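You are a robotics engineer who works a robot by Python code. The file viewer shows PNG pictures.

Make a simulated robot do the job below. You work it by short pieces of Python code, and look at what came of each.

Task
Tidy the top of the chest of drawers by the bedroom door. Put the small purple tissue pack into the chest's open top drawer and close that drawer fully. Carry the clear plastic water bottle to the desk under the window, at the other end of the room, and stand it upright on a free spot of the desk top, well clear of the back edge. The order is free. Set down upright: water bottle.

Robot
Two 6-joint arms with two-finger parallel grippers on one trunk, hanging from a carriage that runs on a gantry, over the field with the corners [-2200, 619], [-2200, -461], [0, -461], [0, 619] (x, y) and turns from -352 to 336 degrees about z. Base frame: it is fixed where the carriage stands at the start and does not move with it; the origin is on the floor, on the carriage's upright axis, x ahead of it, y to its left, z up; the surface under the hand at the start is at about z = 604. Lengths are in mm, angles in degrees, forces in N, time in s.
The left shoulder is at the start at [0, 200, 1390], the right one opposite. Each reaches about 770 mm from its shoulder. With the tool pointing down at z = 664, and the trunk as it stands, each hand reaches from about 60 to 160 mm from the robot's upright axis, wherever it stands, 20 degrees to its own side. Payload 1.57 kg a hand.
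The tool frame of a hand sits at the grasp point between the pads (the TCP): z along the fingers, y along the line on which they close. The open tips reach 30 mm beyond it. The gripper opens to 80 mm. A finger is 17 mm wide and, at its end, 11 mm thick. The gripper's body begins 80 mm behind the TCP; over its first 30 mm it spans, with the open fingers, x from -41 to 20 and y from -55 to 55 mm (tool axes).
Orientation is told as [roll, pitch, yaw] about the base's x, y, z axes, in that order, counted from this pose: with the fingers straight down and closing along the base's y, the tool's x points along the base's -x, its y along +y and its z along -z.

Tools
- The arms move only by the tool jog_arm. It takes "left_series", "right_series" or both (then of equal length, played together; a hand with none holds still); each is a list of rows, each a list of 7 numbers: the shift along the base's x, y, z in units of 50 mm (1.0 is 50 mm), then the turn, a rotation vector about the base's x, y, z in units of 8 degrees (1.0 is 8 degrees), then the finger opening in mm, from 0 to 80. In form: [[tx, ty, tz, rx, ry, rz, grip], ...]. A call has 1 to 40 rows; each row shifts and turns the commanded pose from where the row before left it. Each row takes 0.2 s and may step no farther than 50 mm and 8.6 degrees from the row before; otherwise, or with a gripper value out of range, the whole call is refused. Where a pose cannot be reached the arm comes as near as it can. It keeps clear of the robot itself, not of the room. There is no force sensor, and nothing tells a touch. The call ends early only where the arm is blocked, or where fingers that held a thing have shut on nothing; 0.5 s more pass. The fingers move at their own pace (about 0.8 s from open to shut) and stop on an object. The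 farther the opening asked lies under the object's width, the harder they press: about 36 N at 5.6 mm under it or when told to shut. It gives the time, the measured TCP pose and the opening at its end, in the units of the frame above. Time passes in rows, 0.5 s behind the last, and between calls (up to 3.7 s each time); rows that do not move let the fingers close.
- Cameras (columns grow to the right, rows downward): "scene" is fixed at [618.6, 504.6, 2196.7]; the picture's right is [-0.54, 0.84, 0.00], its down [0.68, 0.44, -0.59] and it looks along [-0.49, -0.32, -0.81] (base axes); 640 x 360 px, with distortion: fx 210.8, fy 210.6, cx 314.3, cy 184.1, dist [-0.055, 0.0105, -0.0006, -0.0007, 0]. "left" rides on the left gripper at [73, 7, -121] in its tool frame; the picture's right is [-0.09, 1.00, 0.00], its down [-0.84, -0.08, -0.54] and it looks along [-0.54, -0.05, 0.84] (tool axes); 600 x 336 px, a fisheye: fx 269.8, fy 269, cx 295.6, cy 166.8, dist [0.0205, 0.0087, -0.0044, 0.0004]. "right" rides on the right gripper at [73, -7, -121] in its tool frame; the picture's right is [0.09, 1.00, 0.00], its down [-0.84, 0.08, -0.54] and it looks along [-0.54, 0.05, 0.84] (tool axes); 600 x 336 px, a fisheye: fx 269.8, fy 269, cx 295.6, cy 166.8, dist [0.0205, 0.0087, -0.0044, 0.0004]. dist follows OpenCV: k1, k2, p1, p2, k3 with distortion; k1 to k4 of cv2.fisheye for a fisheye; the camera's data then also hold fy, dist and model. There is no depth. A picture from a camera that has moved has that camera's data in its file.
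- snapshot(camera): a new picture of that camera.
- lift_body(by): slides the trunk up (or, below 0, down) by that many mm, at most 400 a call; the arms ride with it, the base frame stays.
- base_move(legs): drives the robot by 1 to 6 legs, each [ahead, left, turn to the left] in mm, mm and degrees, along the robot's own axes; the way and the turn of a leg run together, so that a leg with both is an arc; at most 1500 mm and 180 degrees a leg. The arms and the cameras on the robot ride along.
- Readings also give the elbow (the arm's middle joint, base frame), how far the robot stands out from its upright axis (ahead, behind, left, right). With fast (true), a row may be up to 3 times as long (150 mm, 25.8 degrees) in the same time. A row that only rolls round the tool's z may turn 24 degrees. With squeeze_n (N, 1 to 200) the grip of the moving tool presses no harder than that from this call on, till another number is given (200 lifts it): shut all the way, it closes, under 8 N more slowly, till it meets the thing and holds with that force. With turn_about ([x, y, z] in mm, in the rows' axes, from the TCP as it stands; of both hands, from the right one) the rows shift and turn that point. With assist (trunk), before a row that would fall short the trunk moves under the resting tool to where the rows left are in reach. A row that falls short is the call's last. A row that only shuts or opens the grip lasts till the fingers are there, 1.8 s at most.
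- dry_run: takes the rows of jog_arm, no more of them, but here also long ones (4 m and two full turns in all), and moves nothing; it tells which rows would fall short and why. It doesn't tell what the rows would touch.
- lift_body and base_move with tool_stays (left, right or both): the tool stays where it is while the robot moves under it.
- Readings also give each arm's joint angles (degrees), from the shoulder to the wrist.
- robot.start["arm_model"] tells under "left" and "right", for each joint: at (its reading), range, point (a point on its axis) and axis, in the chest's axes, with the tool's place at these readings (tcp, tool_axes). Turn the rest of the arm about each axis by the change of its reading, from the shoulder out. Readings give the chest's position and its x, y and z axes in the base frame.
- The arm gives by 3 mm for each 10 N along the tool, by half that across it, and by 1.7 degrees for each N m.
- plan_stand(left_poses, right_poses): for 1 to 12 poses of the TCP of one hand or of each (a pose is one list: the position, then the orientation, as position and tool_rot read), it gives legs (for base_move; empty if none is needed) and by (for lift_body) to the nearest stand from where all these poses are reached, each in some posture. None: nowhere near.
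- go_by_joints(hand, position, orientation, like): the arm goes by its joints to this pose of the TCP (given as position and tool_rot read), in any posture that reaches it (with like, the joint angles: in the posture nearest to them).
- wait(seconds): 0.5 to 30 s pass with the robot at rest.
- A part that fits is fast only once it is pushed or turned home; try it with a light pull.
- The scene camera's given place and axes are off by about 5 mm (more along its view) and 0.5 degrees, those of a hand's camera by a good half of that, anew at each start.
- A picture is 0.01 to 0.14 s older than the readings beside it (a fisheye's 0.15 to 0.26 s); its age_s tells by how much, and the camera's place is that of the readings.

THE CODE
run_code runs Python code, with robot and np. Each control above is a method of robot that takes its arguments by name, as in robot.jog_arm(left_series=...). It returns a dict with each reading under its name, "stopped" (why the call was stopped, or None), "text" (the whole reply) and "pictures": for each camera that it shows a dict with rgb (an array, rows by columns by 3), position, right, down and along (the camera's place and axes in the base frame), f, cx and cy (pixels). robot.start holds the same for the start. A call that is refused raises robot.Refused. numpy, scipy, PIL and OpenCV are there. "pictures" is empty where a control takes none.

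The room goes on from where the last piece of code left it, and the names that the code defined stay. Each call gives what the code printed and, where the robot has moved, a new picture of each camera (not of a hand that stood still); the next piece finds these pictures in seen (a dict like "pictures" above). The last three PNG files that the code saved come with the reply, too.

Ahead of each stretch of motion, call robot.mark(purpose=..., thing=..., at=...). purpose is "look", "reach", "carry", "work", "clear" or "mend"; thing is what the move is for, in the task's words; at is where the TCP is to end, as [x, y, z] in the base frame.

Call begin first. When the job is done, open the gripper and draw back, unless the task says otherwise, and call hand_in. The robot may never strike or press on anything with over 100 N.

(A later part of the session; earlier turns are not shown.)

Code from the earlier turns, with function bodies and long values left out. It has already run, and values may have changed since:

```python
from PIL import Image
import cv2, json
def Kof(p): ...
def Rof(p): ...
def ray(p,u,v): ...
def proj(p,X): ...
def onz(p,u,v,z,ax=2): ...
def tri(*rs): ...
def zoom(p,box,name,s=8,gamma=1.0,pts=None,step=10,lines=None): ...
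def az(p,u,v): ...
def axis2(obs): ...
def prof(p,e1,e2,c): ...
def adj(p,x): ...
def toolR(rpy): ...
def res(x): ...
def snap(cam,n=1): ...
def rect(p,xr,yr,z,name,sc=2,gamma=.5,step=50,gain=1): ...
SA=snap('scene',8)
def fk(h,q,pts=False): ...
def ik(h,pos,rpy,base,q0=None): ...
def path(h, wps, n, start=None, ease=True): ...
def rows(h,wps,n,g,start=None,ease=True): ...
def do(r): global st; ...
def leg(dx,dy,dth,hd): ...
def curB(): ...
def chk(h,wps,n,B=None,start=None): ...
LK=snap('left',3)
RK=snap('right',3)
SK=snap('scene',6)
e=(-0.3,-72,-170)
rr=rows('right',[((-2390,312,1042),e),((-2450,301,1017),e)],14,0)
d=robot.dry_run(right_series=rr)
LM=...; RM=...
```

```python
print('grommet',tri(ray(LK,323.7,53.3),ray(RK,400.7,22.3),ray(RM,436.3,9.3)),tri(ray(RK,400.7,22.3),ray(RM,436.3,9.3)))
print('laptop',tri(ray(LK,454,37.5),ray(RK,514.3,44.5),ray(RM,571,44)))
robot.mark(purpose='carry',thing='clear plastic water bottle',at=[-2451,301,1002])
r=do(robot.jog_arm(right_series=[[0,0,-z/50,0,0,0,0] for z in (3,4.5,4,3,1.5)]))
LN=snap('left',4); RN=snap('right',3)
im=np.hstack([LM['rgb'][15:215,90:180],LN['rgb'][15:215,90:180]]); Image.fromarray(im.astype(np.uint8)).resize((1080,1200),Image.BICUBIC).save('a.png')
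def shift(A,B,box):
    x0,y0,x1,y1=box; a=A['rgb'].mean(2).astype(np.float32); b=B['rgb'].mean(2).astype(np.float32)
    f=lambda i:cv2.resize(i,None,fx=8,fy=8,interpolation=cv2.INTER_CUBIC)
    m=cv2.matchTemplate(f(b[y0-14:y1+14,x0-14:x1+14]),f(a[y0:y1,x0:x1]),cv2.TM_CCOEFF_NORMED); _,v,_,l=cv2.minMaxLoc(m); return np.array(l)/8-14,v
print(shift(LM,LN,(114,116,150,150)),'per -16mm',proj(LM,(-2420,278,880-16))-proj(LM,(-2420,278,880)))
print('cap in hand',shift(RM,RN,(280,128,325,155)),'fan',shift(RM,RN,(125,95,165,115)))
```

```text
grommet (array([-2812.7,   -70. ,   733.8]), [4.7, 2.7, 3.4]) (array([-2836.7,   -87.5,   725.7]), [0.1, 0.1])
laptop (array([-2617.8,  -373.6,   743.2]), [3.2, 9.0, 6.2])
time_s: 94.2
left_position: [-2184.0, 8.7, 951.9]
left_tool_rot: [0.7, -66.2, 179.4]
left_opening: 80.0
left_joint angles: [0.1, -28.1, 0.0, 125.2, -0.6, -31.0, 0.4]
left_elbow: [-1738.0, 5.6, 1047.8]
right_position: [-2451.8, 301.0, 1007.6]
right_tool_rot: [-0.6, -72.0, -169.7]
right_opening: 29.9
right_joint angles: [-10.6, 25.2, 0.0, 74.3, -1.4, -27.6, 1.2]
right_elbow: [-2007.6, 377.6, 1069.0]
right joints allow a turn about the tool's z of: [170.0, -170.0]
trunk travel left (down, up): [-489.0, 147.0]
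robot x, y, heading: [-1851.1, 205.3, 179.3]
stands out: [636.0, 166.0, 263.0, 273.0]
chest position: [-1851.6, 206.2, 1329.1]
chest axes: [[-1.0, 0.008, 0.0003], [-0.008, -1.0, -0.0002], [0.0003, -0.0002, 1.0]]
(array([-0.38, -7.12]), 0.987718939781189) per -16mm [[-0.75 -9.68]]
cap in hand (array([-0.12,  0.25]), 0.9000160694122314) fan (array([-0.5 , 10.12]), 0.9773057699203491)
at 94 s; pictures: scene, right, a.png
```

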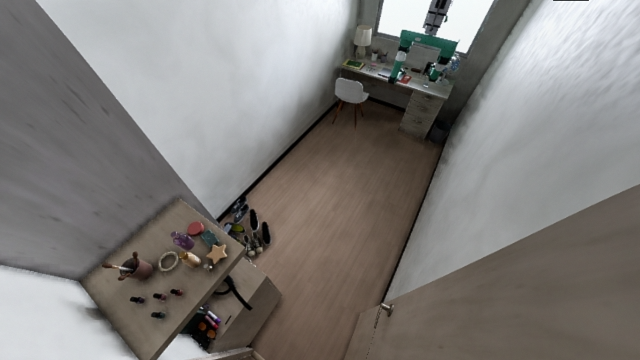

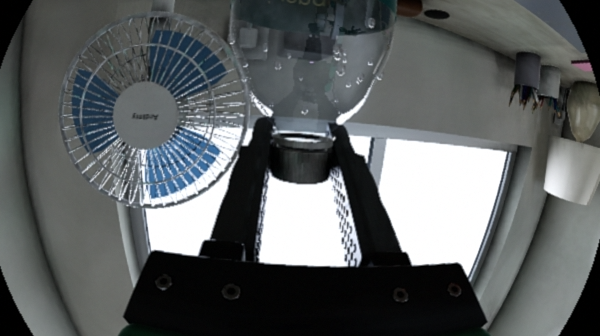

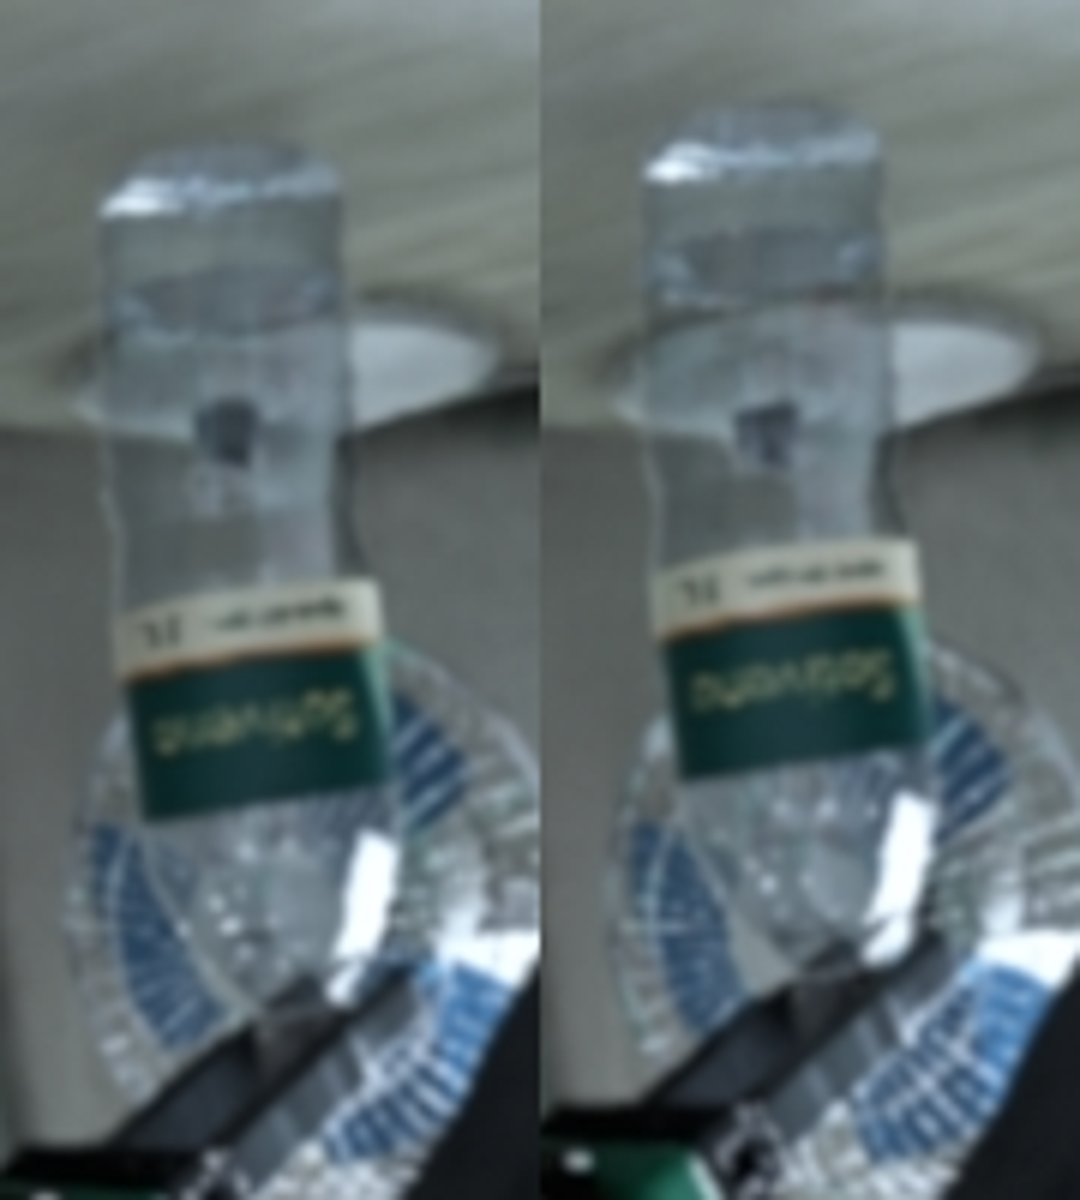

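```python
rr=[[0,0,.05,0,0,0,34],[0,0,.03,0,0,0,46],[0,0,0,0,0,0,60],[0,0,0,0,0,0,74]]
rr+=rows('right',[((-2270,333,1035),e)],10,80,start=((-2451,301,1006),e))
d=robot.dry_run(right_series=rr); print(d['text'])
if 'every row' in d['text']:
    robot.mark(purpose='clear',thing='clear plastic water bottle',at=[-2270,333,1035])
    r=do(robot.jog_arm(right_series=rr))
    LO=snap('left',4); RO=snap('right',3); SO=snap('scene',6)
    print('bottle shift px',shift(LN,LO,(114,109,150,143)))
    Image.fromarray(np.vstack([LO['rgb'][::-1,::-1],RO['rgb'][::-1,::-1]]).astype(np.uint8)).resize((1200,1344),Image.BICUBIC).save('a.png')
    Image.fromarray(np.hstack([SA['rgb'][190:360,70:300],SO['rgb'][190:360,70:300]]).astype(np.uint8)).resize((1840,680),Image.BICUBIC).save('b.png')
```

```text
right max step 23.663230982270917 0.0
every row is in reach
time_s: 97.7
left_position: [-2183.7, 8.6, 951.9]
left_tool_rot: [0.7, -66.1, 179.4]
left_opening: 80.0
left_joint angles: [0.1, -28.1, 0.0, 125.3, -0.6, -31.1, 0.4]
left_elbow: [-1738.0, 5.6, 1047.8]
right_position: [-2270.5, 331.5, 1037.0]
right_tool_rot: [-0.9, -72.0, -169.5]
right_opening: 79.9
right_joint angles: [-11.1, -8.3, 0.0, 126.2, -1.5, -45.9, 1.1]
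right_elbow: [-1840.3, 408.9, 1022.8]
right joints allow a turn about the tool's z of: [170.0, -170.0]
trunk travel left (down, up): [-489.0, 147.0]
robot x, y, heading: [-1851.1, 205.2, 179.3]
stands out: [459.0, 167.0, 263.0, 274.0]
chest position: [-1851.4, 206.0, 1328.9]
chest axes: [[-1.0, 0.0079, 0.0], [-0.0079, -1.0, 0.0], [0.0, 0.0, 1.0]]
bottle shift px (array([-0.75,  0.25]), 0.9917590618133545)
at 98 s; pictures: scene, right, a.png, b.png
```

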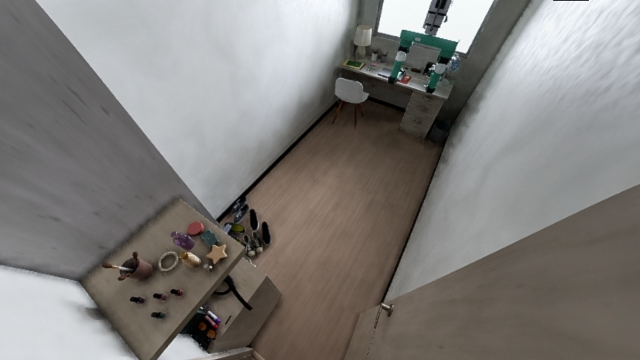

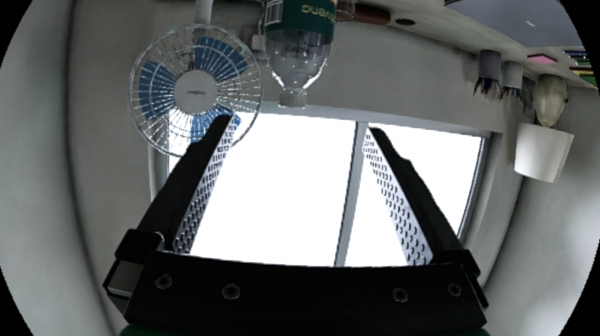

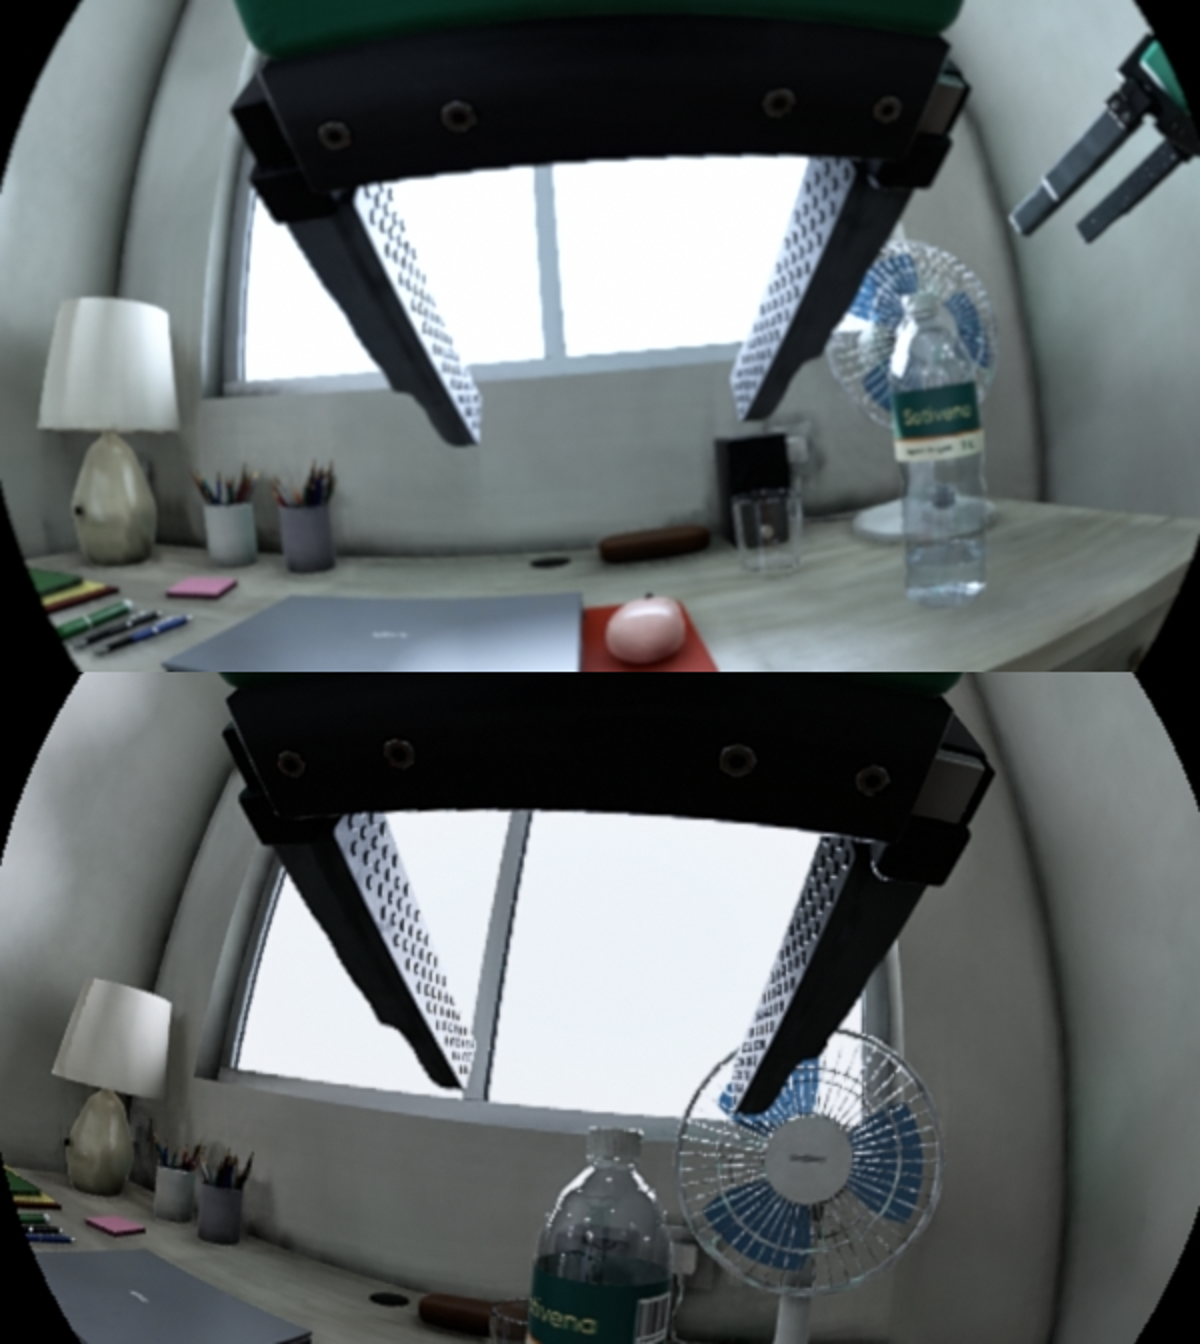

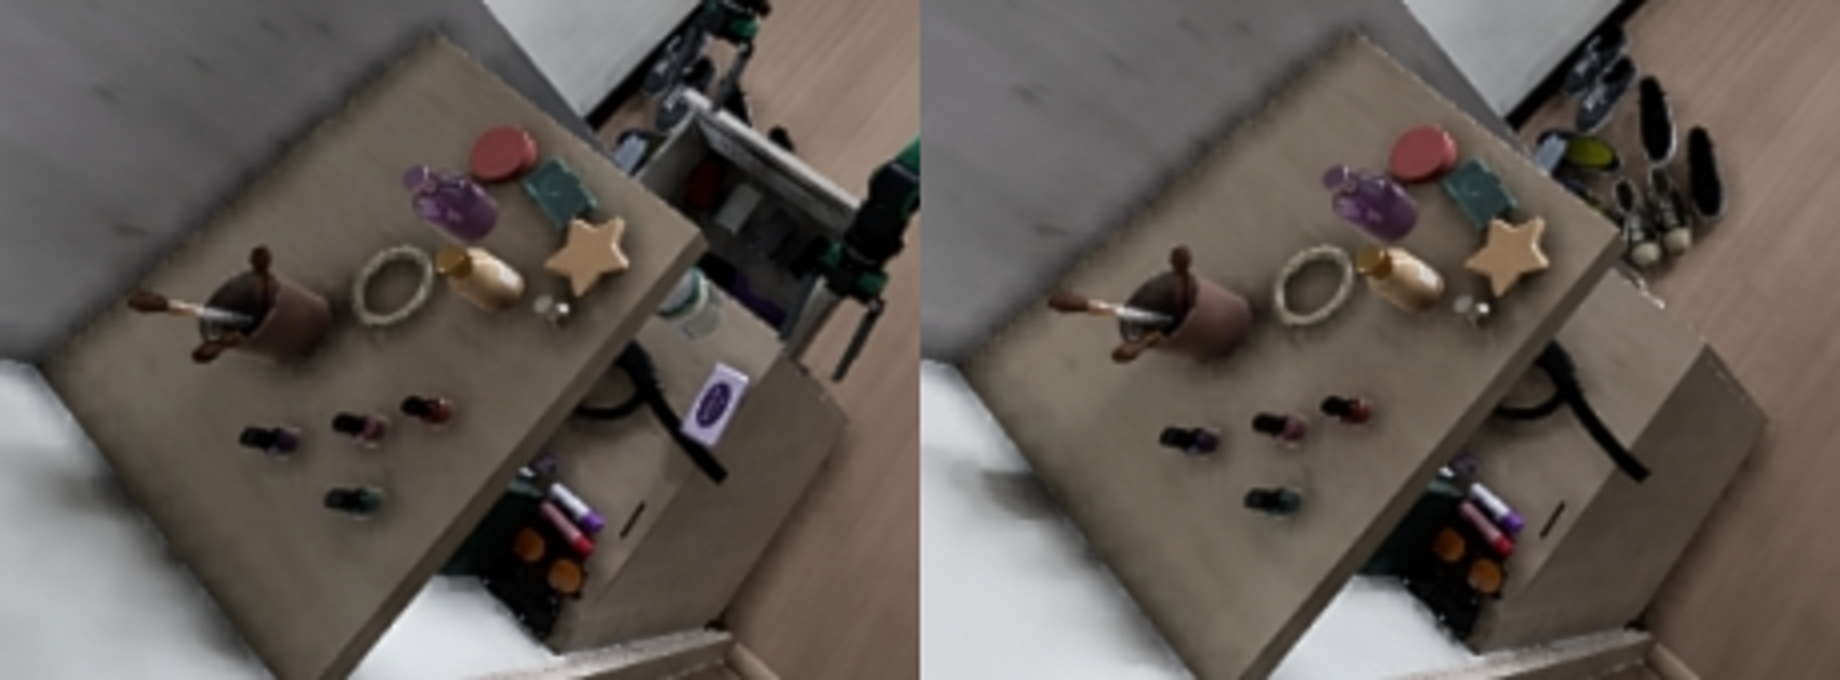

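Request:
hand_in()

```text
Handed in.
```

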